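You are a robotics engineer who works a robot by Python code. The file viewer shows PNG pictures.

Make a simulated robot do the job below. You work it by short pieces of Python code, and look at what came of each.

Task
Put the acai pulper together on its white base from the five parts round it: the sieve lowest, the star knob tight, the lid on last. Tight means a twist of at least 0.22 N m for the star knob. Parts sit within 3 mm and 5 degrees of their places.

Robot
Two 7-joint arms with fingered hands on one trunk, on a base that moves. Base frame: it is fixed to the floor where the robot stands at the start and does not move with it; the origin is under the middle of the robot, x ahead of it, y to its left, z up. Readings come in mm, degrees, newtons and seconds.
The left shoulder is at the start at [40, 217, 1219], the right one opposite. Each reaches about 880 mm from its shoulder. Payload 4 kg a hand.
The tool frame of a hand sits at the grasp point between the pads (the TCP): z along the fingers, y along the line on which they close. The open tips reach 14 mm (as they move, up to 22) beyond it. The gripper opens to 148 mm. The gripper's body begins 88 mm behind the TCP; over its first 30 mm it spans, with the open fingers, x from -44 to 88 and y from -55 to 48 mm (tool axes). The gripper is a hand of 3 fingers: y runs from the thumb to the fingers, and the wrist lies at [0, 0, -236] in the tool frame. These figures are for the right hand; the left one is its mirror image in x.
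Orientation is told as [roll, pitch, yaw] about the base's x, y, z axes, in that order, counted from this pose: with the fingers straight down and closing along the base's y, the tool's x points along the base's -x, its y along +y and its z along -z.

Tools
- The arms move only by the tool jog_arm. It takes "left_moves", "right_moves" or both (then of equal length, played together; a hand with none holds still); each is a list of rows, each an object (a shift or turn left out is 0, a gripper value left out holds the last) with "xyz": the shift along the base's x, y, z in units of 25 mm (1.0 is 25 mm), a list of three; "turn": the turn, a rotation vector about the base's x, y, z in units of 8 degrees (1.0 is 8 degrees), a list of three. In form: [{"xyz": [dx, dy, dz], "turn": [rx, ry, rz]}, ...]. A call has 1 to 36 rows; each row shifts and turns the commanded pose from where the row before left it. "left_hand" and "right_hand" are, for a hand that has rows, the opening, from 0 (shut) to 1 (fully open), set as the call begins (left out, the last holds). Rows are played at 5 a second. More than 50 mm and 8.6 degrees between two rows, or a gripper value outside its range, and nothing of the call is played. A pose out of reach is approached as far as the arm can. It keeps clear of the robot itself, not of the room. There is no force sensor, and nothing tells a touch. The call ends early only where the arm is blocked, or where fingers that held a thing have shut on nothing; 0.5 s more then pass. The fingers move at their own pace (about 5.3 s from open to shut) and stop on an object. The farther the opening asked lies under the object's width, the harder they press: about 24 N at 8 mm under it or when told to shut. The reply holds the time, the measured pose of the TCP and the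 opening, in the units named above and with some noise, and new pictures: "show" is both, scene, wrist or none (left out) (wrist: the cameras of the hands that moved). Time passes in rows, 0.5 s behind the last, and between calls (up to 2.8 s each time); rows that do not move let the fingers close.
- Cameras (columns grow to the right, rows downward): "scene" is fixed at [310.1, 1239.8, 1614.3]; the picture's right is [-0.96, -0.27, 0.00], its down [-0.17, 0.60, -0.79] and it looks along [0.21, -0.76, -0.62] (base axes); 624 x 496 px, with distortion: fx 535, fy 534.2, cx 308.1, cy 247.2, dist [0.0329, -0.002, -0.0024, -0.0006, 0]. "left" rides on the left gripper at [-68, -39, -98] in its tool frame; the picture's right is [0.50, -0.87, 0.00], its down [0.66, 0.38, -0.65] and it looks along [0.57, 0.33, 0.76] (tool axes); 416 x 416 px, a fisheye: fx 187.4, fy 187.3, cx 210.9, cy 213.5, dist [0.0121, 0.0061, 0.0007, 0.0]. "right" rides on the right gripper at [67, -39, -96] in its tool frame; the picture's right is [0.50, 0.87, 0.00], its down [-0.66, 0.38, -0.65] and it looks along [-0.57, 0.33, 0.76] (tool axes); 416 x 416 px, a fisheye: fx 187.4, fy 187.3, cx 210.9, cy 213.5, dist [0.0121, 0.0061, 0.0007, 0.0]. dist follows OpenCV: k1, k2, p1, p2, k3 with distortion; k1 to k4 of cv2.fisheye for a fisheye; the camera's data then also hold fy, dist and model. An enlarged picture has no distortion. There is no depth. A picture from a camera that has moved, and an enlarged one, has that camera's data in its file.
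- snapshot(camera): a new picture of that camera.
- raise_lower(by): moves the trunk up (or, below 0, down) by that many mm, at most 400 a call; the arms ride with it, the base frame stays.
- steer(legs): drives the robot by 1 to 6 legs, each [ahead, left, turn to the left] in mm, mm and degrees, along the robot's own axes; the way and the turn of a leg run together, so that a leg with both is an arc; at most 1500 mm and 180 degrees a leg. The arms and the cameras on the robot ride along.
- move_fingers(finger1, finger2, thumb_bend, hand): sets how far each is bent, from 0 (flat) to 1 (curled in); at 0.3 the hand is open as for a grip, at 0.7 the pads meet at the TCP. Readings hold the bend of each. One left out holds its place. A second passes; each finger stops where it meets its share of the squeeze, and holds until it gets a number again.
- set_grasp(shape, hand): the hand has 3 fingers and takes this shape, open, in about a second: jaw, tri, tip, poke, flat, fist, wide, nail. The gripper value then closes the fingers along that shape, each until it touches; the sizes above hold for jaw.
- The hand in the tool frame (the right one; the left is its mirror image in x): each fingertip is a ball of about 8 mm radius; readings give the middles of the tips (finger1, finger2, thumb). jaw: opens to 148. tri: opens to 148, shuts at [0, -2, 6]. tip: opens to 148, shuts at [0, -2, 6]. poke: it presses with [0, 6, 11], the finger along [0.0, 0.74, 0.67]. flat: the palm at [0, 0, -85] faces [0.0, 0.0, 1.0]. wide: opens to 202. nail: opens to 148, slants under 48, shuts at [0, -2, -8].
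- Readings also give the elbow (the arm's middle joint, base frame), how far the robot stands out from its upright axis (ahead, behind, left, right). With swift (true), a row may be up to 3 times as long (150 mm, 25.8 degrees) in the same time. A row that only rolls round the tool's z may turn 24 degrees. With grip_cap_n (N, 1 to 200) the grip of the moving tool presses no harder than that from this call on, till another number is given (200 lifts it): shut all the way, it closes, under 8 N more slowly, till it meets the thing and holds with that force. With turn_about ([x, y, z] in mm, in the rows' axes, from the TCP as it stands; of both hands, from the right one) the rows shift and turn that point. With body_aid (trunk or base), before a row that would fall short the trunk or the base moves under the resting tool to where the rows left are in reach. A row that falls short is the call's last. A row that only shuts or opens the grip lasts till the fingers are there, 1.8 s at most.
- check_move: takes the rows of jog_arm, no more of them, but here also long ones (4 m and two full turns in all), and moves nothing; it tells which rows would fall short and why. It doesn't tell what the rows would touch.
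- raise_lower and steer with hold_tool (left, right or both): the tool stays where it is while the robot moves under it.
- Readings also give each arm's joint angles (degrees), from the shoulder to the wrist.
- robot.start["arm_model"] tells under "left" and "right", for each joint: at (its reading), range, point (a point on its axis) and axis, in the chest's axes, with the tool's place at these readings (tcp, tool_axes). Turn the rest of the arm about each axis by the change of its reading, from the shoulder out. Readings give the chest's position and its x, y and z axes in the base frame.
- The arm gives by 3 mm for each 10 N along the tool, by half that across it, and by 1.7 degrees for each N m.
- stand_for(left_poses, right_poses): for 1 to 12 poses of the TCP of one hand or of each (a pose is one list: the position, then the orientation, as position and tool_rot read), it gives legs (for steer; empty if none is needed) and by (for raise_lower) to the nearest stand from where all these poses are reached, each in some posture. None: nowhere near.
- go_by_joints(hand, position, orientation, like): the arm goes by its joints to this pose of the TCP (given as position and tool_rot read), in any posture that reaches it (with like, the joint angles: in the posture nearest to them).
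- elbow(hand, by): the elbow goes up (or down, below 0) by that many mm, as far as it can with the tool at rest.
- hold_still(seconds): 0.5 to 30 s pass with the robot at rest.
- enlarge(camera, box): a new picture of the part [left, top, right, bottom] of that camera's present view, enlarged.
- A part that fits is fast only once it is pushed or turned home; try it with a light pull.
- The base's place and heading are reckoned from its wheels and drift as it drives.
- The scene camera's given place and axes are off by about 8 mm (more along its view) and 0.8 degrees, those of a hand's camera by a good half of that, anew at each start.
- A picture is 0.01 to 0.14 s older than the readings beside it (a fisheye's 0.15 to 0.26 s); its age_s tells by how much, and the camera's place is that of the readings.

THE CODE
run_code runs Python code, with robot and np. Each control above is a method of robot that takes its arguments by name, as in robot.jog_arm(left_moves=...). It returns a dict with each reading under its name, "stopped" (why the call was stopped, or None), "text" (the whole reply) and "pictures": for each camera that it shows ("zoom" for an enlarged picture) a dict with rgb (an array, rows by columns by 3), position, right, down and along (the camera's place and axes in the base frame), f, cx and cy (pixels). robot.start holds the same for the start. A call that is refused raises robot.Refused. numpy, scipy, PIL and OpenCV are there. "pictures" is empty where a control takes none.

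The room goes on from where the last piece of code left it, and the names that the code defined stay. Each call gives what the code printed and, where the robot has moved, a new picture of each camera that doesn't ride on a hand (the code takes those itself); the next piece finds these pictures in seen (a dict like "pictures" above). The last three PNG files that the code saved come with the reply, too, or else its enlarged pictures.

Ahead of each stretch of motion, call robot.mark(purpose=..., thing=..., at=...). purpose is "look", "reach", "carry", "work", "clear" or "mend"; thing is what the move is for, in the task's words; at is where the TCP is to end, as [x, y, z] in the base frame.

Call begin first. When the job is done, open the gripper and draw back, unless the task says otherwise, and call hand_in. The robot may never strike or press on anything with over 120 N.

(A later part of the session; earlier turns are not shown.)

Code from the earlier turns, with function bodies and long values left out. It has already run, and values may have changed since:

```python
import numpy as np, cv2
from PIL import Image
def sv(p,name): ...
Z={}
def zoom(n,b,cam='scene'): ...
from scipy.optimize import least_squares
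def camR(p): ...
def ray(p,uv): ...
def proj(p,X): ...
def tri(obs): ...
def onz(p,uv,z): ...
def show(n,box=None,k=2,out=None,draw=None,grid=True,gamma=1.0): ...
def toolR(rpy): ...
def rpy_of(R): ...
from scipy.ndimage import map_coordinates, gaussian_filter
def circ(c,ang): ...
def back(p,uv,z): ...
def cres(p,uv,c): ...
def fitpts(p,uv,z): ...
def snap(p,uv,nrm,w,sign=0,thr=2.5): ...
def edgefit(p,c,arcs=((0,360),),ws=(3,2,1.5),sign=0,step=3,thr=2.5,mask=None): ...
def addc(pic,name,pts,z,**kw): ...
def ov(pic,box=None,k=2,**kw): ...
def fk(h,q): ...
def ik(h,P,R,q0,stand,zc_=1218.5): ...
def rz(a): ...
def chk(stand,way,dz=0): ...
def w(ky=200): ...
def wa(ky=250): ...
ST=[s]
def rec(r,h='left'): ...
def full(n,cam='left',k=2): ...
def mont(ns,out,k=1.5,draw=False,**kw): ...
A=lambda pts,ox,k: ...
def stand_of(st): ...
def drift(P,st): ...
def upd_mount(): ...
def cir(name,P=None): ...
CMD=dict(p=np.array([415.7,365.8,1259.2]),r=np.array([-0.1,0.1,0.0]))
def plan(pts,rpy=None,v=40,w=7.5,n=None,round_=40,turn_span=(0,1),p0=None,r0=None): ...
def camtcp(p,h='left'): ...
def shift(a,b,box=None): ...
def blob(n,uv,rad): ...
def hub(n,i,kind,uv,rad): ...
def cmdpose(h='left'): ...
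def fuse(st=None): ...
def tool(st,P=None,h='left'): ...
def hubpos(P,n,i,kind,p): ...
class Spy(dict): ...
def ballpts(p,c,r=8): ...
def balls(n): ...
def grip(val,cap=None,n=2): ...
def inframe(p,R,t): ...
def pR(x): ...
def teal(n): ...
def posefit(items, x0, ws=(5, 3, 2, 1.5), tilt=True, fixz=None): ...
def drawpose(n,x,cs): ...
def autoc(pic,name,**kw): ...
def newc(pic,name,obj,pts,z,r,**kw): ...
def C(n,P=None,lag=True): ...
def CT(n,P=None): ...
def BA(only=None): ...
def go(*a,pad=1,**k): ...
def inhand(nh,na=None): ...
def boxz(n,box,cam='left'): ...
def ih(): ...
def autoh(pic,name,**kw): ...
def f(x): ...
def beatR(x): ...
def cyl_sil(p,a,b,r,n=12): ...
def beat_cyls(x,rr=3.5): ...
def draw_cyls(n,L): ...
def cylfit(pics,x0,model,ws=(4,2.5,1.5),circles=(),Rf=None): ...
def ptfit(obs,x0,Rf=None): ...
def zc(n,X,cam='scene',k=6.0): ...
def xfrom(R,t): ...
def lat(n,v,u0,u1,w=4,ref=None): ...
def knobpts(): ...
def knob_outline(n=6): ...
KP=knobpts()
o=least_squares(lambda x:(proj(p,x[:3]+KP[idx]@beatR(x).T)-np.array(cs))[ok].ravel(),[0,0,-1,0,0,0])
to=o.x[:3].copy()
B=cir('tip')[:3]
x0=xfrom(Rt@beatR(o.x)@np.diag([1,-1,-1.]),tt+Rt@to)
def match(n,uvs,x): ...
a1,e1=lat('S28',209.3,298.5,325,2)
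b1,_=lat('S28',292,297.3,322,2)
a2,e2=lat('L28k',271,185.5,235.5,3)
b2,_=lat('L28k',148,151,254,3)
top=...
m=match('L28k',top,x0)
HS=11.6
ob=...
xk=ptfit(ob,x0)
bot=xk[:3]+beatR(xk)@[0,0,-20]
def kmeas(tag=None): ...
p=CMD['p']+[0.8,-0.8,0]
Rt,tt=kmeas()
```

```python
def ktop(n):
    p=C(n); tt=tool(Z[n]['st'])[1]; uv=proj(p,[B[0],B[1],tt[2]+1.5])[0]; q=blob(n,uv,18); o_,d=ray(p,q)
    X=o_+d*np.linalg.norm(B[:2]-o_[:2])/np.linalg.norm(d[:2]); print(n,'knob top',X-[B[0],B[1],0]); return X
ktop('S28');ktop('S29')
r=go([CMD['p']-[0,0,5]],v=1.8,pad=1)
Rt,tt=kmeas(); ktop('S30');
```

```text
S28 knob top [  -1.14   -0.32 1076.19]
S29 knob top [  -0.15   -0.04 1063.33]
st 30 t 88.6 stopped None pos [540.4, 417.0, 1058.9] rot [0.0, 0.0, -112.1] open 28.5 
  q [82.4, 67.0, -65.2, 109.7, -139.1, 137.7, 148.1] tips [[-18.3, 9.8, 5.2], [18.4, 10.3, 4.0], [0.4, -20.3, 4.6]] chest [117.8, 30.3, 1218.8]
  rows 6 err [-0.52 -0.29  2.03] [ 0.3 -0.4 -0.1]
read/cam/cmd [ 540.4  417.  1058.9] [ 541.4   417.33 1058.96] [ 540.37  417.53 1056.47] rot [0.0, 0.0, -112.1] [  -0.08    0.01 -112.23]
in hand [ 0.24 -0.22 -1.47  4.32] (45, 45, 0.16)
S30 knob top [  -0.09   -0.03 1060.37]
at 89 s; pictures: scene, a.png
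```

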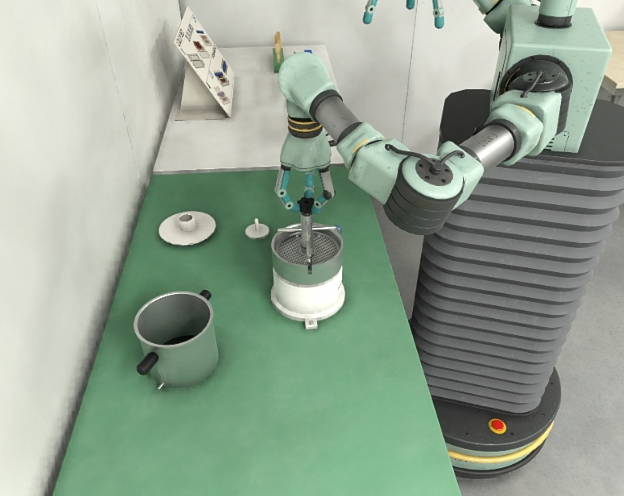

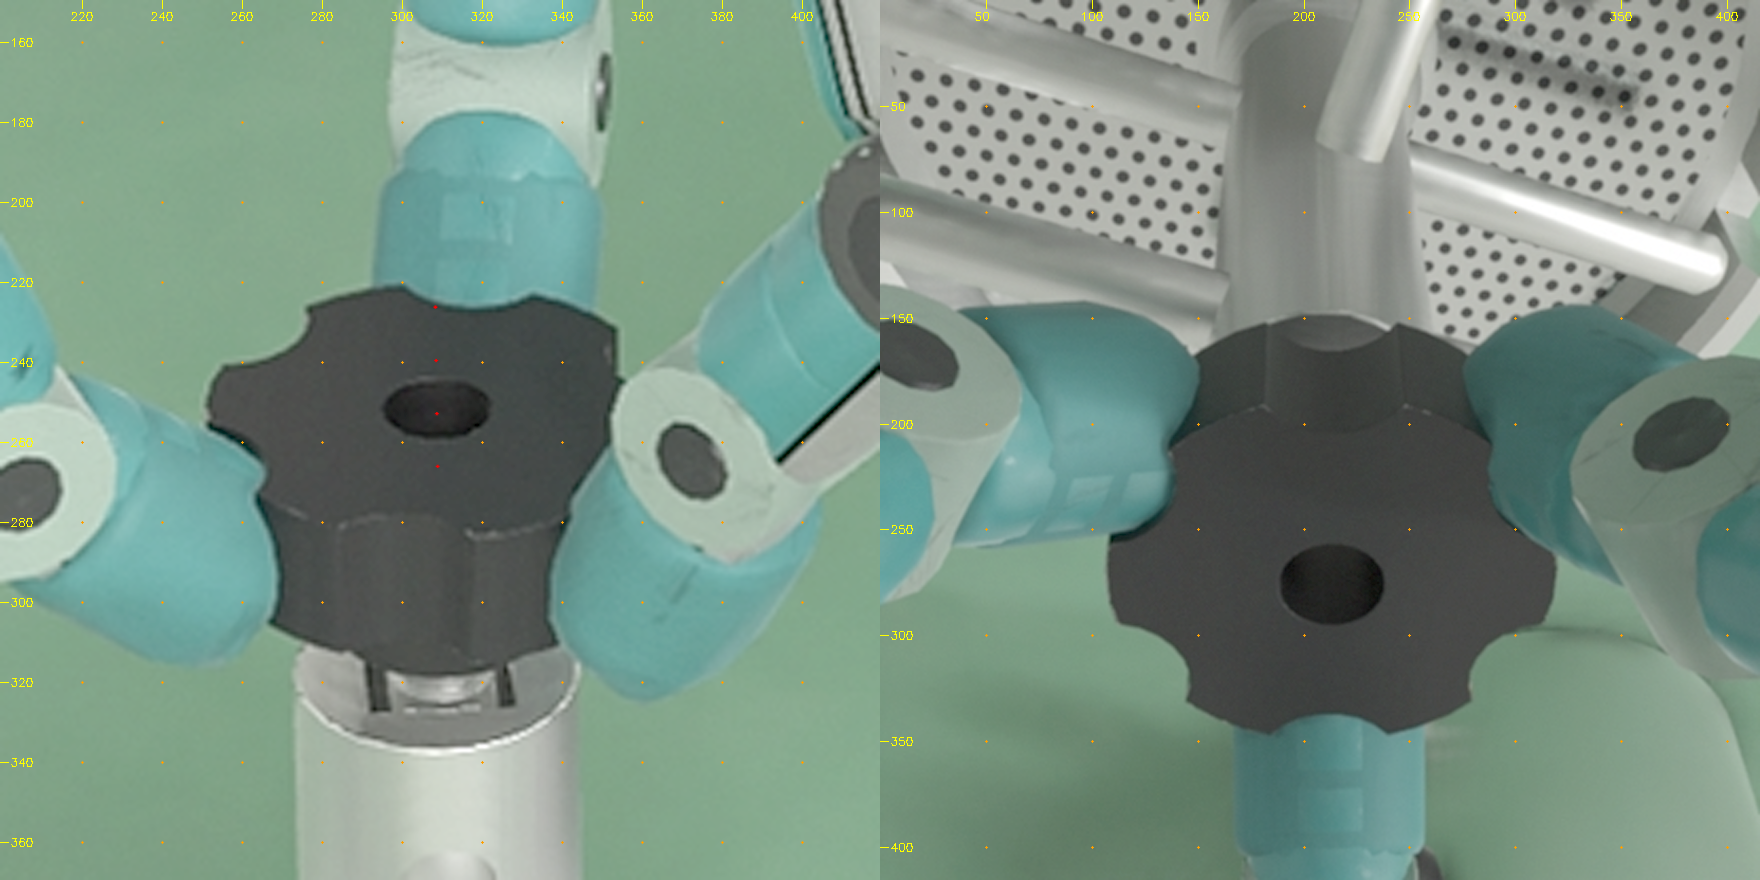

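```python
robot.mark(purpose='work',thing='star knob',at=[B[0],B[1],1053.5])
def screw(da,dz,w=14,dxy=(0,0),**k):
    a=([CMD['p']+[dxy[0],dxy[1],-dz-1e-6]],CMD['r']-[0,0,da])
    try: return go(*a,w=w,pad=1,**k)
    except robot.Refused as e:
        print('refused',e); return go(*a,w=8.4,pad=1,**k)
r=screw(120,0.6)
Rt,tt=kmeas(); ktop('S%d'%(len(ST)-1));
```

```text
st 31 t 91.6 stopped None pos [540.4, 417.9, 1058.3] rot [0.0, 0.0, 127.9] open 28.6 
  q [95.7, 68.7, -82.8, 109.9, -128.3, 125.7, 35.6] tips [[-18.3, 9.8, 5.2], [18.4, 10.3, 4.0], [0.2, -20.5, 4.9]] chest [117.3, 30.3, 1218.7]
  rows 13 err [-0.52  0.61  2.03] [ 0.3 -0.4 -0.1]
read/cam/cmd [ 540.4  417.9 1058.3] [ 539.85  416.96 1057.38] [ 540.63  417.54 1055.83] rot [0.0, 0.0, 127.9] [ -0.07   0.19 127.77]
in hand [ 0.42  0.02 -1.47  4.31] (45, 42, 0.26)
S31 knob top [  -0.13   -0.04 1059.95]
at 92 s; pictures: scene, a.png
```

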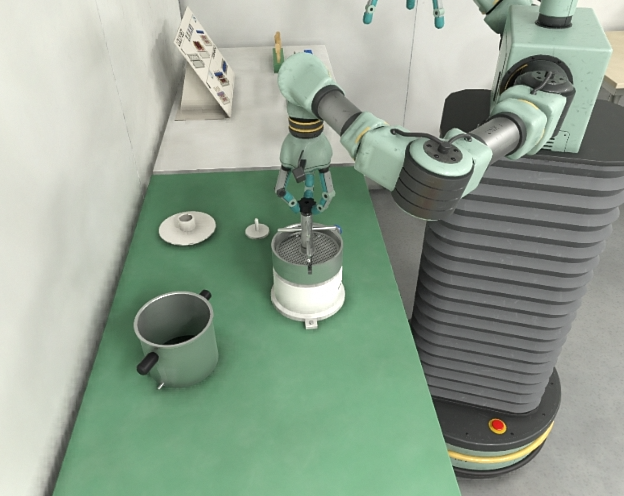

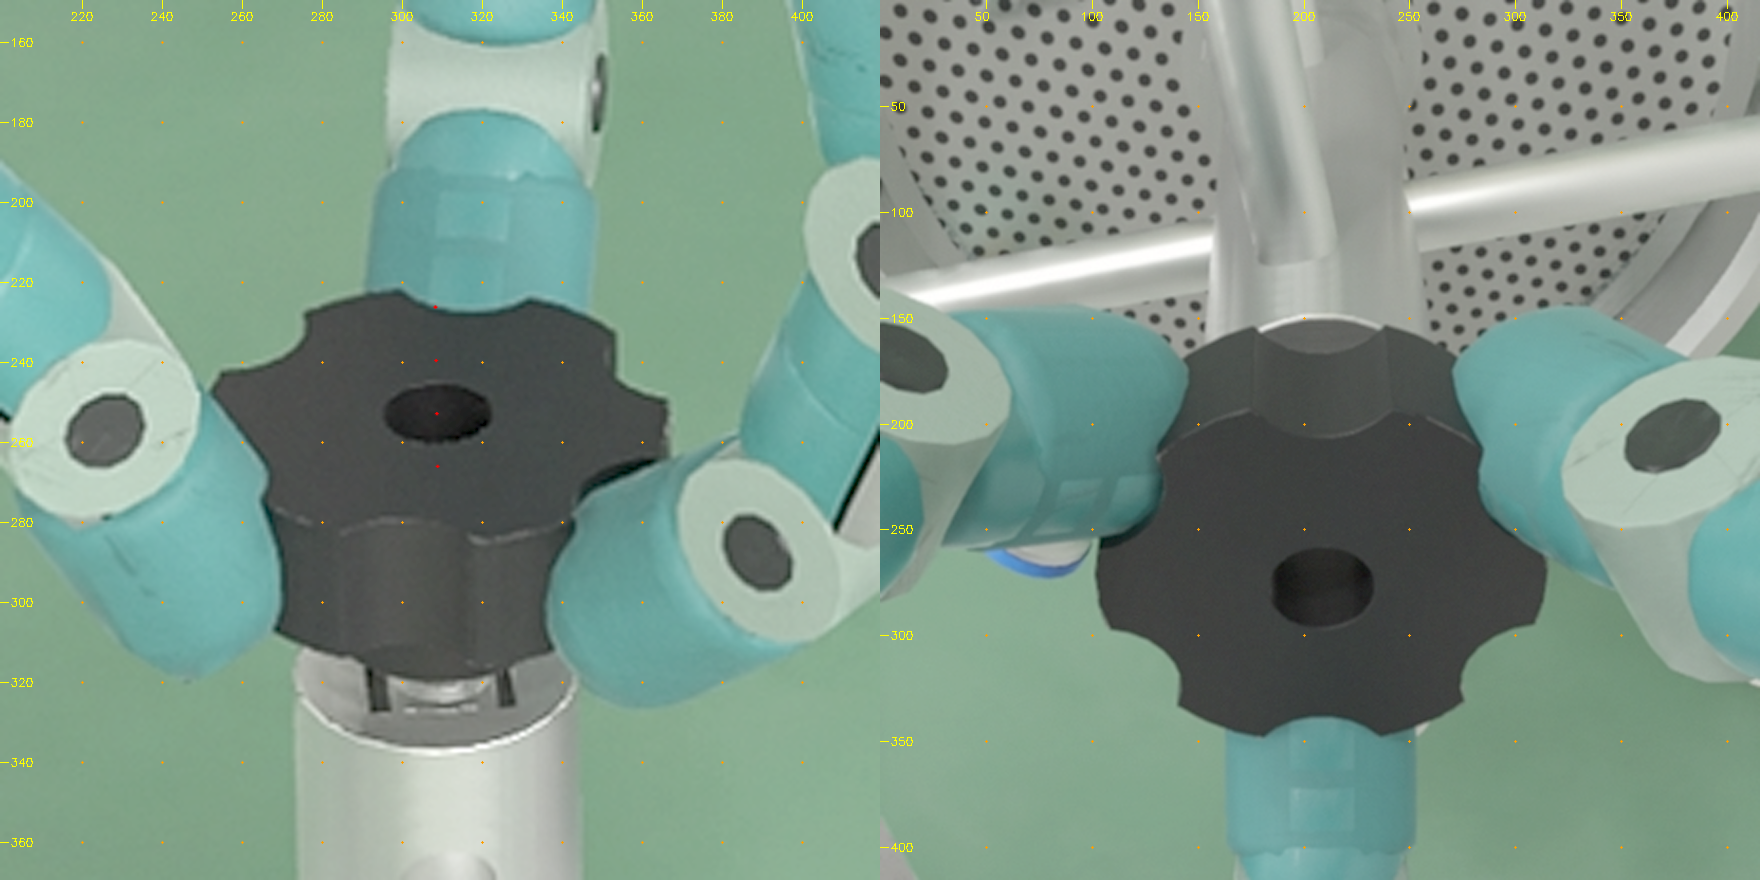

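```python
r=screw(192,0.0,w=19)
Rt,tt=kmeas(); kt=ktop('S%d'%(len(ST)-1));
n='S%d'%(len(ST)-1)
# beater top and knob hub
for pic in ('S28',n):
    p=C(pic); c,e,q=edgefit(p,[B[0],B[1],1035.3,11.33],arcs=((30,180),),step=5,ws=(2,1.5)); o_=p['position']; d=c[:3]-o_; print('beater top',o_[2]+d[2]*np.linalg.norm(B[:2]-o_[:2])/np.linalg.norm(d[:2]),c,q)
p=C('S28'); e=snap(p,np.array([(u,277.2-5.8*((u-310)/21.5)**2) for u in np.arange(291,331,2.)]),np.tile([0,1.],(20,1)),2,1)
for r_ in (7.5,8,8.5,9,9.5,10):
    pp=inframe(p,beatR(xk),xk[:3]); oo=least_squares(lambda x:cres(pp,e,np.array([x[1]*np.cos(np.radians(16-xk[5])),x[1]*np.sin(np.radians(16-xk[5])),x[0],r_])),[-19,0]); print(r_,oo.x,oo.fun.std())
print(cir('kn_hole'),cir('bt_st'),cir('sv_o'))
q=back(C('knob'),[(276.5,278.3),(282,281.8),(288,284.3)],819.8)-cir('kn_hole')[:3]; print(np.hypot(q[:,0],q[:,1]))
```

```text
st 32 t 94.8 stopped None pos [541.0, 417.2, 1058.2] rot [-0.2, -0.1, -64.0] open 28.4 
  q [114.5, 68.0, -106.8, 109.8, -116.8, 113.1, -150.3] tips [[-16.5, 10.5, 4.8], [18.4, 10.3, 4.0], [0.2, -20.5, 4.9]] chest [119.1, 32.9, 1216.1]
  rows 15 err [ 0.08 -0.09  1.93] [ 0.1 -0.5  0. ]
read/cam/cmd [ 541.   417.2 1058.2] [ 540.52  417.68 1057.88] [ 540.85  417.22 1055.69] rot [-0.2, -0.1, -64.0] [  0.06  -0.05 -64.01]
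in hand [ 0.63 -0.03 -1.47  4.36] (45, 45, 0.15)
S32 knob top [  -0.13   -0.04 1059.26]
beater top 1036.1473631856466 [ 541.49  416.66 1035.3    12.03] (30, 24, 0.36)
beater top 1035.851682866215 [ 541.57  417.13 1035.3    11.69] (30, 19, 0.17)
7.5 [-20.71  -0.01] 0.2874994280708086
8 [-20.32  -0.01] 0.181223996145913
8.5 [-19.94   0.  ] 0.14537332520993013
9 [-19.56   0.01] 0.18169999109487853
9.5 [-19.18   0.02] 0.24392662513951177
10 [-18.81   0.03] 0.3080886855508672
[384.77 415.32 839.74   4.24] [724.2  227.97 819.53  29.91] [407.08 704.03 822.83  64.97]
[8.6  8.42 8.41]
at 95 s; pictures: scene, a.png
```

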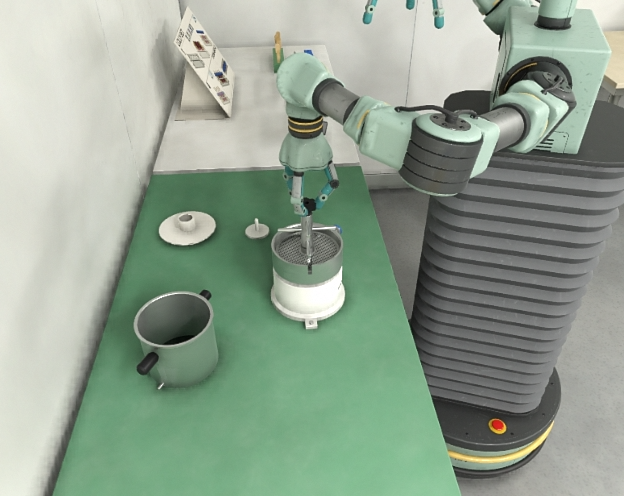

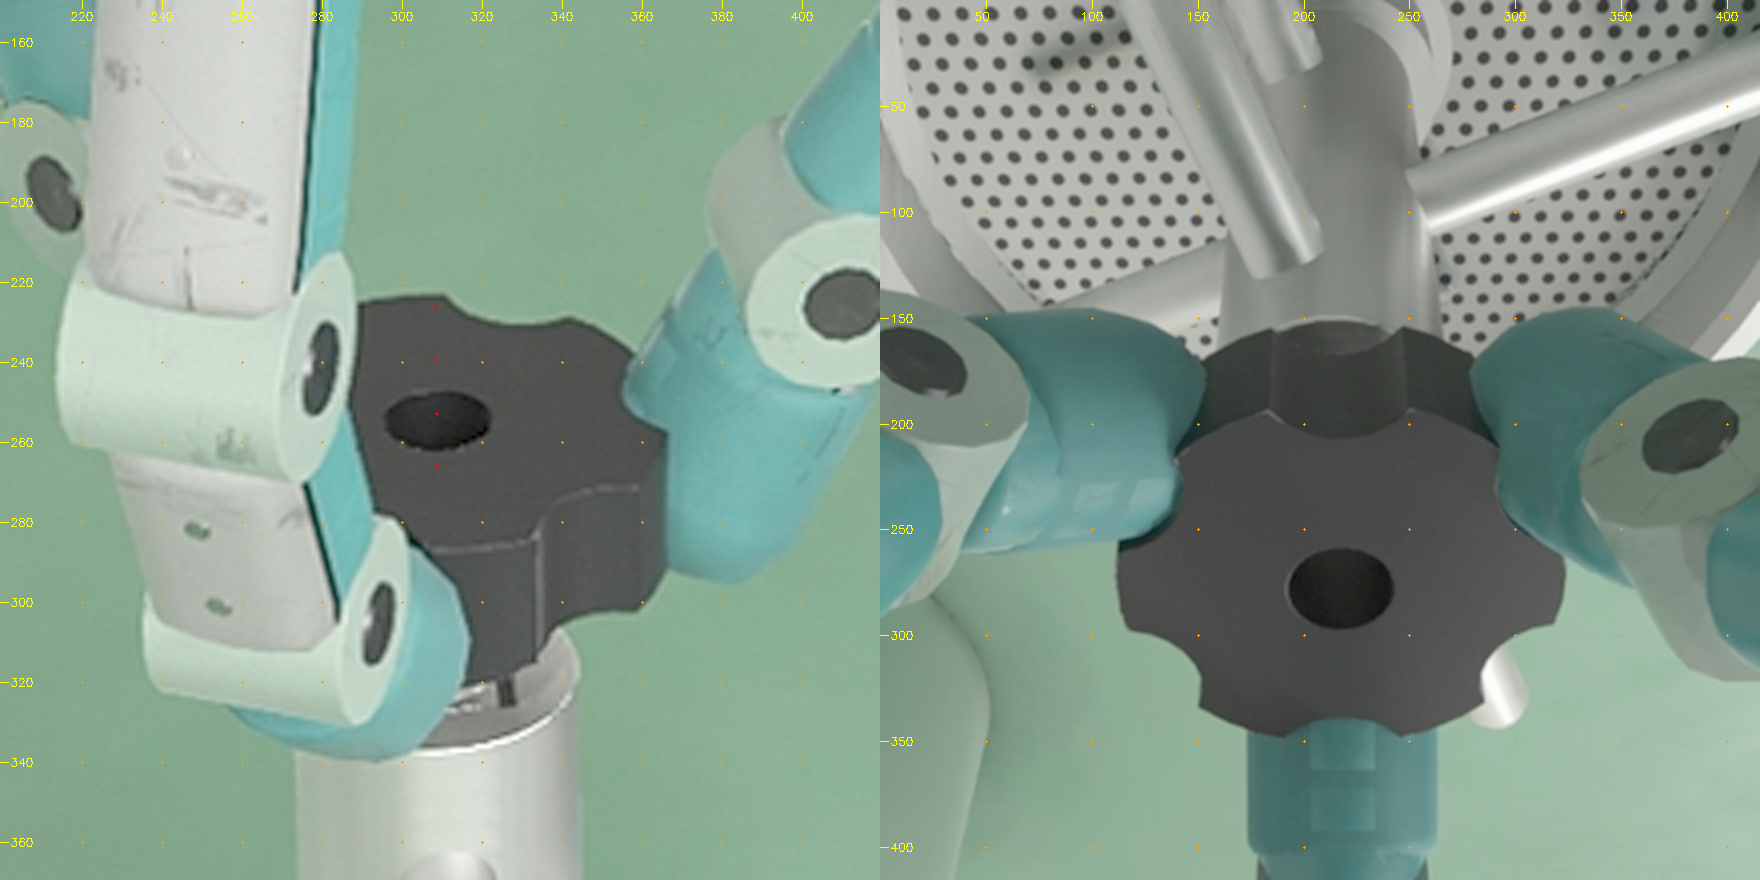

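```python
def move2(pts,rpy,hand,cap=None,lead=1,pad=0,**kw):
    rows,p1,r1=plan(pts,rpy,**kw); z=[dict(xyz=[0,0,0])]; rows=z*lead+rows+z*pad
    t=robot.check_move(left_moves=rows)['text'].split('\n')[0]
    assert 'every row' in t,t
    a=dict(left_moves=rows,left_hand=hand)
    if cap: a['grip_cap_n']=cap
    r=robot.jog_arm(**a); CMD['p']=p1; CMD['r']=r1; rec(r); print('  rows',len(rows),'err',np.array(r['left_position'])-p1,(np.array(r['left_tool_rot'])-r1+180)%360-180); return r
CMD['p']=cmdpose()
for i in range(3):
    z0=kt[2]; p=CMD['p']
    r=move2([[p[0],p[1],z0-1.2]],CMD['r']+[0,0,300],0.33,lead=2,w=22)
    if r['stopped']: break
    n='S%d'%(len(ST)-1); zc(n,B+[0,0,5]); Zo=n
    r=move2([CMD['p']-[0,0,1.05]],CMD['r']-[0,0,300],0,cap=14,lead=2,pad=1,w=19)
    Rt,tt=kmeas(); kt=ktop('S%d'%(len(ST)-1)); print('SANK',z0-kt[2])
    if r['stopped'] or abs(z0-kt[2]-1.04)>0.2: break
show(Zo,[200,150,420,370],4,gamma=0.6,out='b');
```

```text
st 33 t 100.1 stopped None pos [541.5, 417.6, 1058.3] rot [0.0, 0.1, -123.8] open 50.9 
  q [85.6, 67.6, -69.1, 110.0, -136.6, 135.2, 138.2] tips [[-28.4, 16.1, 6.4], [27.3, 16.1, 5.1], [-0.3, -33.6, 6.2]] chest [118.9, 31.7, 1219.2]
  rows 19 err [0.65 0.38 0.24] [ 0.3 -0.3  0.2]
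st 34 t 106.1 stopped None pos [540.9, 417.4, 1057.9] rot [-0.1, 0.2, -64.0] open 29.8 
  q [115.1, 67.9, -107.5, 109.9, -116.5, 113.0, -150.4] tips [[-16.9, 10.5, 4.9], [19.0, 11.0, 5.0], [0.7, -21.1, 5.0]] chest [119.8, 31.3, 1217.4]
  rows 22 err [0.05 0.18 0.89] [ 0.2 -0.2  0. ]
read/cam/cmd [ 540.9  417.4 1057.9] [ 541.16  416.43 1056.8 ] [ 541.1   417.38 1057.09] rot [-0.1, 0.2, -64.0] [ -0.19   0.11 -64.19]
in hand [ 0.57  0.61 -1.47  4.33] (45, 45, 0.18)
S34 knob top [  -0.12   -0.03 1058.26]
SANK 1.000257499790223
st 35 t 111.4 stopped None pos [540.8, 417.6, 1058.1] rot [0.1, 0.2, -124.0] open 49.4 
  q [84.9, 67.6, -68.5, 110.3, -136.9, 135.2, 138.3] tips [[-27.8, 17.0, 6.0], [27.2, 16.0, 6.3], [0.1, -31.7, 4.8]] chest [118.6, 32.4, 1217.7]
  rows 19 err [-0.05  0.38  1.04] [ 0.4 -0.2  0. ]
st 36 t 117.2 stopped None pos [540.5, 417.6, 1055.7] rot [-0.2, 0.3, -64.2] open 27.4 
  q [114.8, 67.8, -107.4, 110.0, -116.8, 113.1, -150.4] tips [[-18.3, 11.0, 5.3], [18.1, 11.0, 6.1], [-0.1, -20.7, 6.0]] chest [119.5, 31.5, 1216.5]
  rows 22 err [-0.35  0.38 -0.31] [ 0.1 -0.1 -0.2]
read/cam/cmd [ 540.5  417.6 1055.7] [ 540.51  418.38 1055.05] [ 540.64  417.59 1055.93] rot [-0.2, 0.3, -64.2] [ -0.18   0.48 -64.34]
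in hand [ 0.34  0.67 -1.47  4.35] (45, 44, 0.23)
S36 knob top [  -0.11   -0.03 1057.23]
SANK 1.0258794557055353
st 37 t 122.4 stopped None pos [540.5, 417.9, 1055.3] rot [0.0, 0.0, -124.1] open 47.4 
  q [84.5, 67.7, -68.1, 110.2, -137.0, 135.2, 138.0] tips [[-28.1, 16.3, 5.1], [27.5, 15.9, 6.3], [0.0, -32.7, 5.8]] chest [119.1, 31.2, 1217.0]
  rows 19 err [-0.35  0.68 -0.73] [ 0.3 -0.4 -0.1]
st 38 t 128.3 stopped None pos [540.9, 417.5, 1052.8] rot [-0.4, 0.4, -64.2] open 26.1 
  q [113.2, 68.0, -105.9, 110.1, -117.6, 113.5, -150.4] tips [[-17.1, 10.9, 5.6], [18.0, 9.2, 5.8], [0.4, -21.1, 5.9]] chest [120.6, 31.6, 1219.0]
  rows 22 err [ 0.05  0.28 -2.18] [-0.1  0.  -0.2]
read/cam/cmd [ 540.9  417.5 1052.8] [ 539.83  417.29 1054.14] [ 541.25  417.28 1054.22] rot [-0.4, 0.4, -64.2] [ -0.28   0.53 -64.34]
in hand [ 0.94  0.64 -1.47  4.38] (45, 45, 0.14)
S38 knob top [  -0.11   -0.03 1056.18]
SANK 1.057045133720976
at 128 s; pictures: scene, a.png, b.png
```

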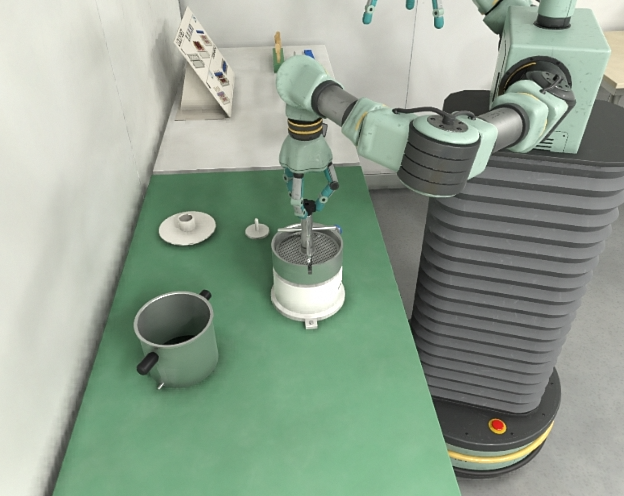

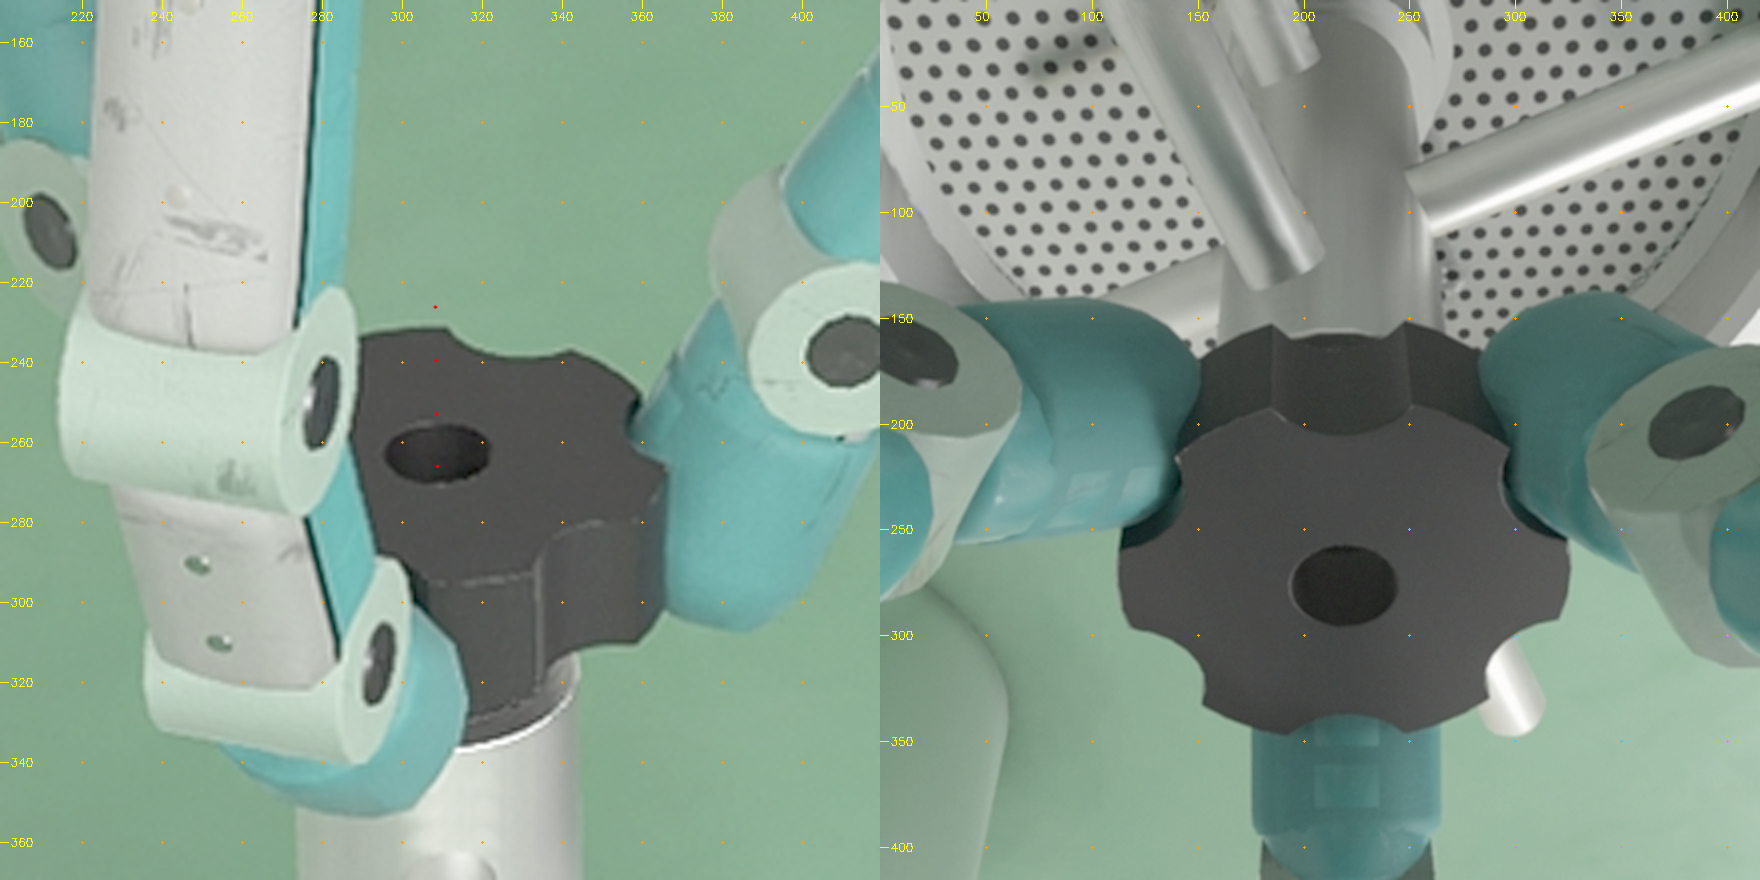

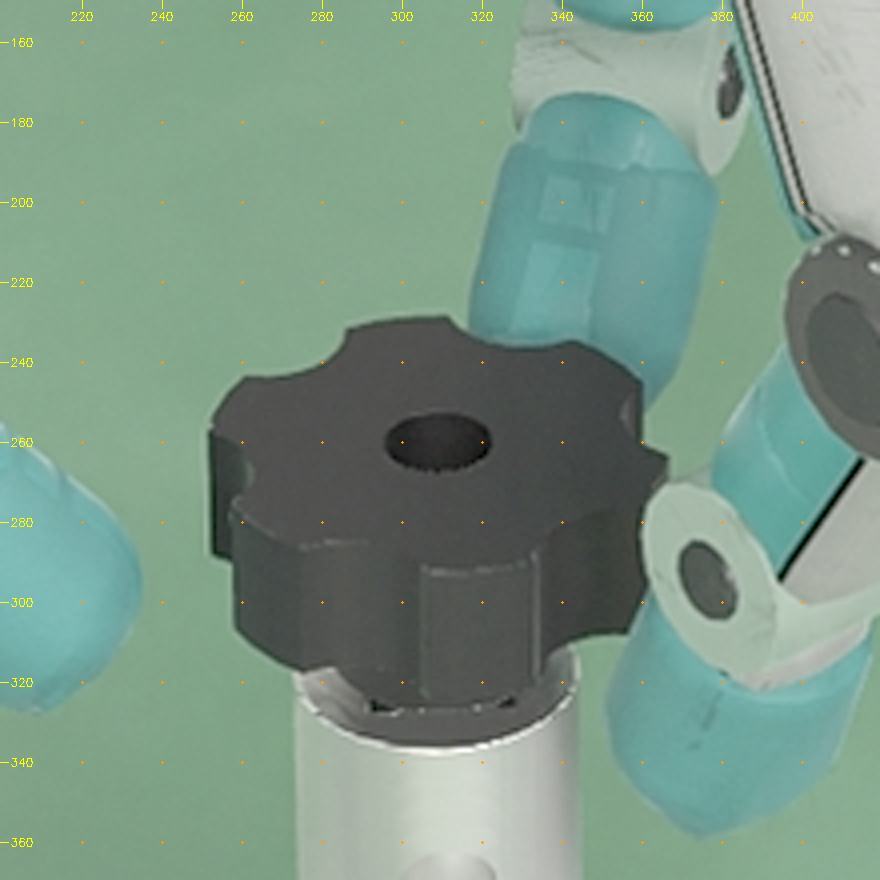

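```python
def kang(n):
    p=CT(n); c,e,q=edgefit(p,[0.5,0.4,-1.47,4.3],sign=0,ws=(8,3,1.5),step=8,thr=1.2)
    a=np.arange(-60,120,0.1); im=gaussian_filter(Z[n]['rgb'].astype(float)[...,1],0.8); out=[]
    lo=np.median(map_coordinates(im,proj(p,circ([c[0],c[1],-1.47,10],a))[:,::-1].T,order=1))
    for rr in (16.6,17.2):
        g=map_coordinates(im,proj(p,circ([c[0],c[1],-1.47,rr],a))[:,::-1].T,order=1); m=(g<lo+25)&(a>-30)&(a<90)
        out.append(np.degrees(np.angle((m*np.exp(6j*np.radians(a))).sum()))/6)
    return np.mean(out)
print([round(kang('L%dk'%i),2) for i in (29,30,31,32,34,36,38)])
def lagrep():
    st=len(ST)-1; Rt,tt=kmeas(); y=(rpy_of(Rt)[2]-CMD['r'][2]+180)%360-180; k=kang('L%dk'%st)
    try: z=ktop('S%d'%st)[2]
    except Exception: z=0
    print('>>> cmd yaw',CMD['r'][2],'arm lag',round(y,2),'knob in hand',round(k,2),'top',round(z,2)); return y,k
z0=kt[2]; p=CMD['p']
r=move2([[p[0],p[1],z0-0.9]],CMD['r']+[0,0,300],0.33,lead=2,w=22)
r=move2([CMD['p']-[0,0,0.38]],CMD['r']-[0,0,110],0,cap=24,lead=2,pad=1,w=15)
y,k=lagrep(); k0=-1.0
while abs(k-k0)<2.0 and y<0.25 and CMD['r'][2]>-50 and not r['stopped']:
    r=screw(24,0.083,w=10); y,k=lagrep()
```

```text
[np.float64(0.09), np.float64(0.34), np.float64(0.03), np.float64(-1.27), np.float64(-2.84), np.float64(-1.47), np.float64(-2.36)]
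st 39 t 133.5 stopped None pos [541.4, 416.8, 1053.8] rot [0.1, 0.0, -124.0] open 49.2 
  q [84.9, 67.7, -69.1, 110.1, -136.1, 134.0, 138.8] tips [[-27.5, 15.5, 6.1], [28.7, 15.4, 6.4], [-0.1, -31.4, 6.3]] chest [118.9, 31.8, 1218.5]
  rows 19 err [ 0.55 -0.42 -1.48] [ 0.4 -0.4  0. ]
st 40 t 137.7 stopped None pos [540.1, 417.5, 1052.5] rot [0.2, 0.2, 125.9] open 28.0 
  q [96.5, 68.8, -84.5, 109.9, -127.1, 124.2, 34.3] tips [[-17.7, 10.1, 4.9], [17.0, 11.4, 5.2], [-0.2, -19.2, 5.0]] chest [118.6, 32.2, 1218.5]
  rows 14 err [-0.75  0.28 -2.4 ] [ 0.5 -0.2 -0.1]
read/cam/cmd [ 540.1  417.5 1052.5] [ 541.06  416.75 1052.46] [ 541.09  417.77 1054.16] rot [0.2, 0.2, 125.9] [  0.23   0.25 125.85]
in hand [ 0.81  0.76 -1.47  4.32] (45, 45, 0.33)
S40 knob top [  -0.16   -0.05 1055.78]
>>> cmd yaw 126.0 arm lag -0.13 knob in hand 0.33 top 1055.78
st 41 t 139.0 stopped None pos [540.2, 417.6, 1052.4] rot [0.1, 0.3, 102.2] open 28.4 
  q [98.7, 69.0, -87.3, 110.0, -125.7, 122.7, 11.4] tips [[-17.7, 10.1, 4.9], [17.0, 11.4, 5.2], [-0.2, -19.2, 5.0]] chest [119.2, 32.0, 1217.5]
  rows 5 err [-0.65  0.38 -2.41] [ 0.4 -0.1  0.2]
read/cam/cmd [ 540.2  417.6 1052.4] [ 540.3   417.03 1052.45] [ 541.11  417.69 1054.16] rot [0.1, 0.3, 102.2] [  0.28   0.3  102.  ]
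in hand [ 0.96  1.04 -1.47  4.33] (45, 45, 0.29)
S41 knob top [  -0.11   -0.03 1055.75]
>>> cmd yaw 102.0 arm lag 0.1 knob in hand 0.58 top 1055.75
st 42 t 140.4 stopped None pos [540.2, 417.4, 1052.2] rot [0.1, 0.4, 78.0] open 28.4 
  q [100.7, 69.0, -89.9, 110.0, -124.3, 121.1, -12.0] tips [[-17.7, 10.1, 4.9], [17.0, 11.4, 5.2], [-0.2, -19.2, 5.0]] chest [119.2, 31.9, 1217.5]
  rows 5 err [-0.65  0.18 -2.53] [0.4 0.  0. ]
read/cam/cmd [ 540.2  417.4 1052.2] [ 540.16  418.02 1052.79] [ 541.16  417.45 1054.16] rot [0.1, 0.4, 78.0] [ 0.17  0.4  77.83]
in hand [ 1.05  0.98 -1.47  4.4 ] (45, 42, 0.31)
S42 knob top [  -0.31   -0.09 1052.42]
>>> cmd yaw 78.0 arm lag -0.09 knob in hand 0.04 top 1052.42
st 43 t 141.8 stopped None pos [540.2, 417.1, 1052.3] rot [0.1, 0.1, 54.2] open 28.3 
  q [102.8, 68.9, -92.6, 110.1, -123.3, 119.9, -35.0] tips [[-17.9, 10.9, 5.0], [17.0, 11.4, 5.2], [-0.2, -19.2, 5.0]] chest [119.3, 31.9, 1217.5]
  rows 5 err [-0.65 -0.12 -2.35] [ 0.4 -0.3  0.2]
read/cam/cmd [ 540.2  417.1 1052.3] [ 540.04  416.36 1052.7 ] [ 541.01  417.31 1054.19] rot [0.1, 0.1, 54.2] [ 0.09  0.37 54.12]
in hand [ 0.89  1.19 -1.47  4.39] (45, 45, 0.24)
S43 knob top [  -0.09   -0.03 1055.49]
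>>> cmd yaw 54.0 arm lag 0.16 knob in hand 1.44 top 1055.49
at 142 s; pictures: scene, a.png
```

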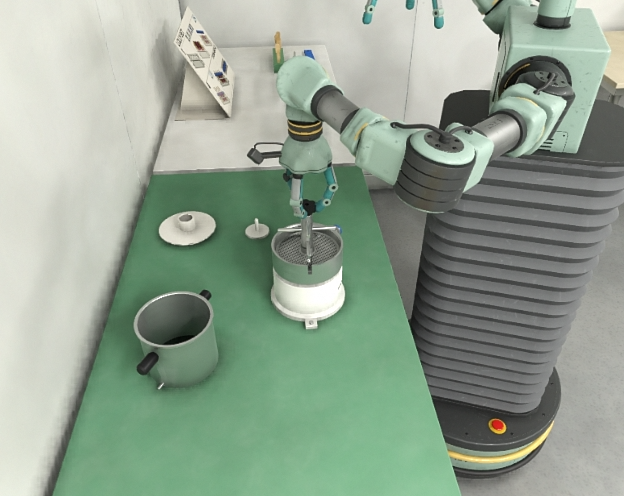

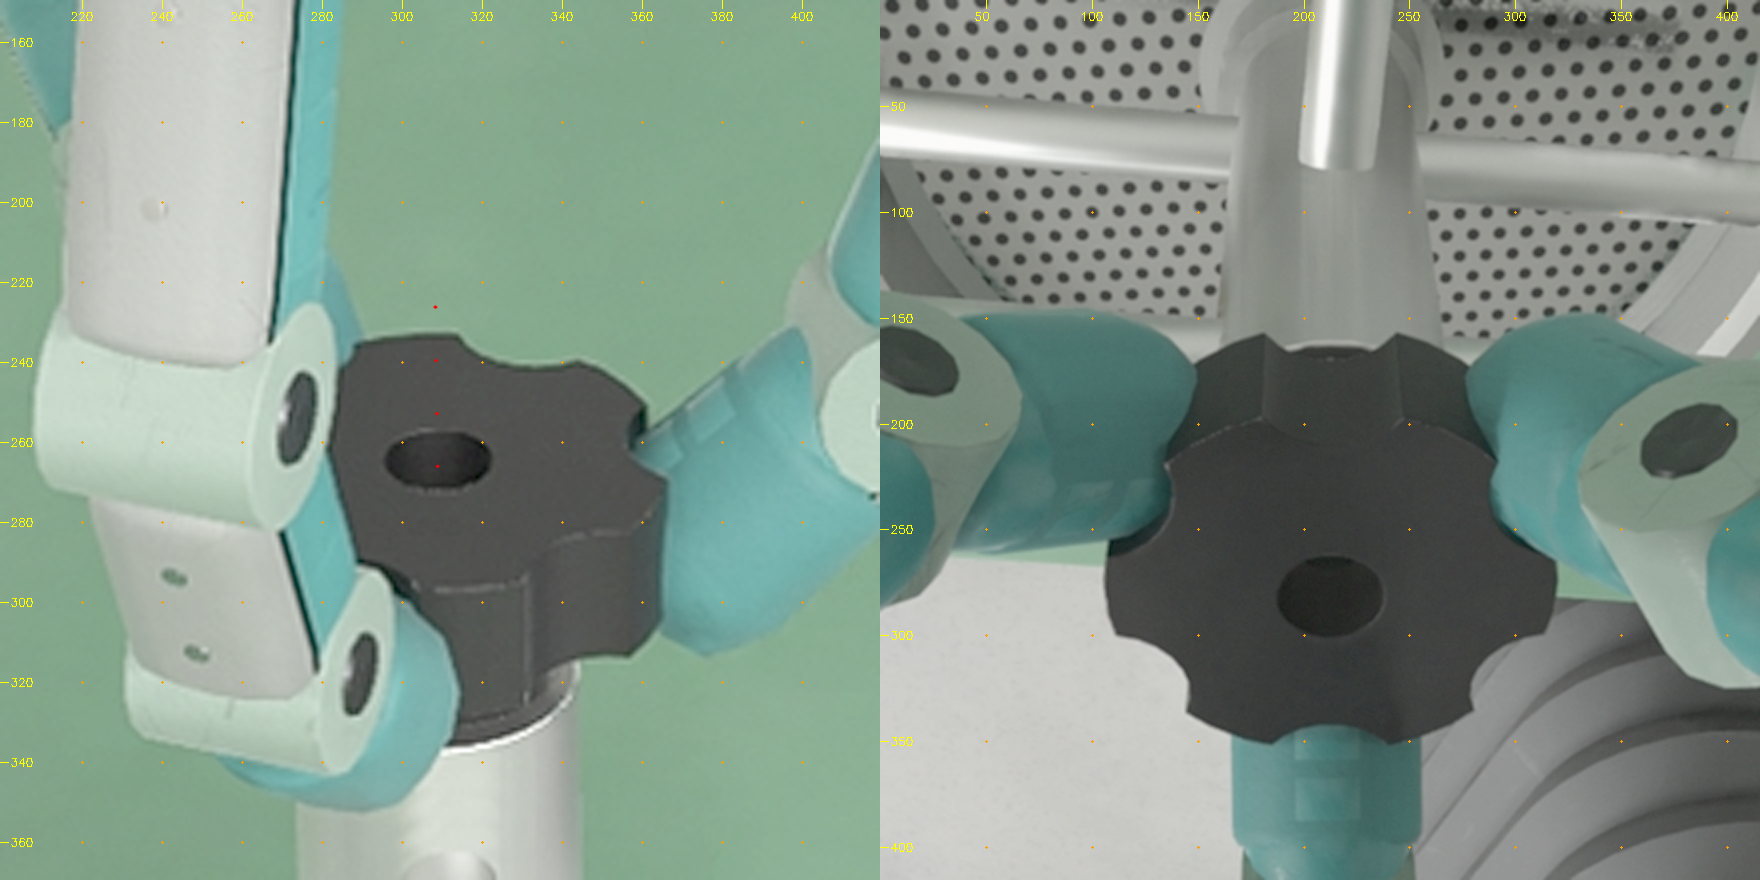

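```python
def kang(n,draw=False):
    p=CT(n); x=np.array([0.7,0.7,-2.5,0.]); pts=[];nr=[]
    for c in (-30,30,90):
        for b in np.linspace(-42,42,15):
            d=-rz(c+b)[:,0]; pts.append(21.55*rz(c)[:,0]+6.65*d); nr.append(-d)
    for c in (-60,0,60,120):
        for b in np.linspace(-10,10,8): pts.append(18.25*rz(c+b)[:,0]); nr.append(rz(c+b)[:,0])
    pts=np.array(pts);nr=np.array(nr); tg=np.c_[-nr[:,1],nr[:,0],nr[:,2]]
    im=gaussian_filter(Z[n]['rgb'].astype(float)[...,1],1.5); best=-1e9
    for a in np.arange(-30,30,1.):
        R=rz(a); g=lambda P_:map_coordinates(im,proj(p,x[:3]+P_@R.T)[:,::-1].T,order=1); v=np.minimum(g(pts+1.2*nr)-g(pts-1.2*nr),30).sum()
        if v>best+1e-6: best=v; ab=[a]
        elif abs(v-best)<=1e-6: ab.append(a)
    x[3]=np.mean(ab)
    for w in (9,4,2):
        R=rz(x[3]); uv=proj(p,x[:3]+pts@R.T); t=proj(p,x[:3]+(pts+0.1*tg)@R.T)-uv; t/=np.linalg.norm(t,axis=1)[:,None]; nn=np.c_[t[:,1],-t[:,0]]
        nn*=np.sign(((proj(p,x[:3]+(pts+nr)@R.T)-uv)*nn).sum(1))[:,None]
        E=[snap(p,uv[i:i+1],nn[i:i+1],w,1,1.5) for i in range(len(uv))]; ok=np.array([len(e)>0 for e in E]); e=np.concatenate([e for e in E if len(e)])
        x=least_squares(lambda x:((proj(p,x[:3]+pts[ok]@rz(x[3]).T)-e)*nn[ok]).sum(1),x,loss='cauchy',f_scale=0.3*w).x
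    KX[n]=x; return x[3]
KX={}
for i in (31,34,38,40,41,42,43): kang('L%dk'%i); print(i,KX['L%dk'%i])
k0=np.mean([KX['L%dk'%i][3] for i in (40,41,42)]); k=KX['L43k'][3]; y=0
while abs(k-k0)<1.5 and y<0.3 and CMD['r'][2]>-50 and not r['stopped']:
    r=screw(18,0.0,w=9); y,k=lagrep()
```

```text
31 [-0.49 -0.45 -2.66 -0.16]
34 [ 0.19  0.5  -1.84 -1.63]
38 [-0.46  0.02 -3.09 -0.98]
40 [-0.66 -0.11 -3.38  0.55]
41 [-0.6   0.11 -3.47  0.13]
42 [-0.48  0.03 -3.43 -0.11]
43 [-0.69  0.23 -3.45  0.32]
st 44 t 143.4 stopped None pos [541.1, 416.7, 1053.6] rot [-0.2, 0.2, 35.9] open 28.1 
  q [104.2, 68.8, -94.4, 110.1, -122.3, 118.7, -52.8] tips [[-17.9, 10.9, 5.0], [17.0, 11.4, 5.2], [-0.2, -19.2, 5.0]] chest [119.2, 32.0, 1217.5]
  rows 5 err [ 0.25 -0.52 -1.05] [ 0.1 -0.2 -0.1]
read/cam/cmd [ 541.1  416.7 1053.6] [ 539.99  417.48 1053.1 ] [ 540.94  417.18 1054.2 ] rot [-0.2, 0.2, 35.9] [-0.09  0.3  35.81]
in hand [ 0.82  1.51 -1.47  4.41] (45, 45, 0.21)
S44 knob top [  -0.1    -0.03 1055.44]
>>> cmd yaw 36.0 arm lag -0.14 knob in hand 0.33 top 1055.44
st 45 t 145.1 stopped None pos [541.1, 416.5, 1053.5] rot [-0.2, 0.1, 18.0] open 28.1 
  q [108.4, 68.6, -99.6, 110.1, -120.0, 116.2, -69.5] tips [[-17.4, 10.5, 5.0], [17.0, 10.8, 6.0], [0.0, -20.1, 3.7]] chest [119.2, 31.6, 1215.9]
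  rows 5 err [ 0.25 -0.72 -1.15] [ 0.1 -0.3  0. ]
read/cam/cmd [ 541.1  416.5 1053.5] [ 541.08  416.38 1053.17] [ 540.54  417.81 1054.03] rot [-0.2, 0.1, 18.0] [-0.22  0.1  17.91]
in hand [ 1.03  1.69 -1.47  4.42] (45, 45, 0.19)
S45 knob top [  -0.1    -0.03 1055.4 ]
>>> cmd yaw 18.0 arm lag -0.05 knob in hand -0.25 top 1055.4
st 46 t 146.5 stopped None pos [540.9, 416.4, 1053.6] rot [0.1, 0.4, 0.1] open 28.1 
  q [109.8, 68.4, -101.5, 110.0, -119.4, 115.8, -87.2] tips [[-17.4, 10.5, 5.0], [17.0, 10.8, 6.0], [-0.2, -19.9, 5.1]] chest [119.4, 30.4, 1217.0]
  rows 5 err [ 0.05 -0.82 -1.05] [0.4 0.  0.1]
read/cam/cmd [ 540.9  416.4 1053.6] [ 540.02  415.36 1051.6 ] [ 540.63  417.82 1054.16] rot [0.1, 0.4, 0.1] [0.07 0.38 0.04]
in hand [ 0.99  1.63 -1.47  4.42] (45, 45, 0.16)
S46 knob top [  -0.16   -0.05 1055.37]
>>> cmd yaw 0.0 arm lag 0.07 knob in hand -0.4 top 1055.37
st 47 t 147.9 stopped None pos [540.7, 416.6, 1053.6] rot [0.1, 0.3, -18.1] open 27.8 
  q [111.1, 68.2, -103.2, 110.0, -118.8, 114.8, -105.0] tips [[-17.4, 10.5, 5.0], [17.8, 11.4, 6.1], [-0.2, -19.9, 5.1]] chest [118.9, 30.1, 1217.0]
  rows 5 err [-0.15 -0.62 -1.05] [ 0.4 -0.1 -0.1]
read/cam/cmd [ 540.7  416.6 1053.6] [ 540.92  417.42 1052.29] [ 540.51  417.7  1054.19] rot [0.1, 0.3, -18.1] [  0.09   0.44 -18.28]
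in hand [ 1.06  1.45 -1.47  4.42] (45, 40, 0.16)
S47 knob top [  -0.15   -0.04 1055.34]
>>> cmd yaw -18.0 arm lag -0.19 knob in hand -0.65 top 1055.34
st 48 t 150.0 stopped None pos [540.7, 417.6, 1052.9] rot [-0.2, 0.3, -35.7] open 27.8 
  q [112.3, 68.2, -104.6, 110.1, -117.8, 114.0, -122.2] tips [[-16.9, 12.2, 5.4], [17.8, 11.4, 6.1], [-0.9, -18.6, 4.9]] chest [119.2, 30.7, 1216.9]
  rows 5 err [-0.15  0.38 -1.75] [ 0.1 -0.1  0.3]
read/cam/cmd [ 540.7  417.6 1052.9] [ 540.59  416.3  1052.55] [ 540.35  417.44 1054.26] rot [-0.2, 0.3, -35.7] [ -0.22   0.25 -35.84]
in hand [ 1.23  1.73 -1.47  4.42] (45, 45, 0.17)
S48 knob top [   0.96    0.27 1054.38]
>>> cmd yaw -36.0 arm lag 0.23 knob in hand -1.63 top 1054.38
at 150 s; pictures: scene, a.png
```

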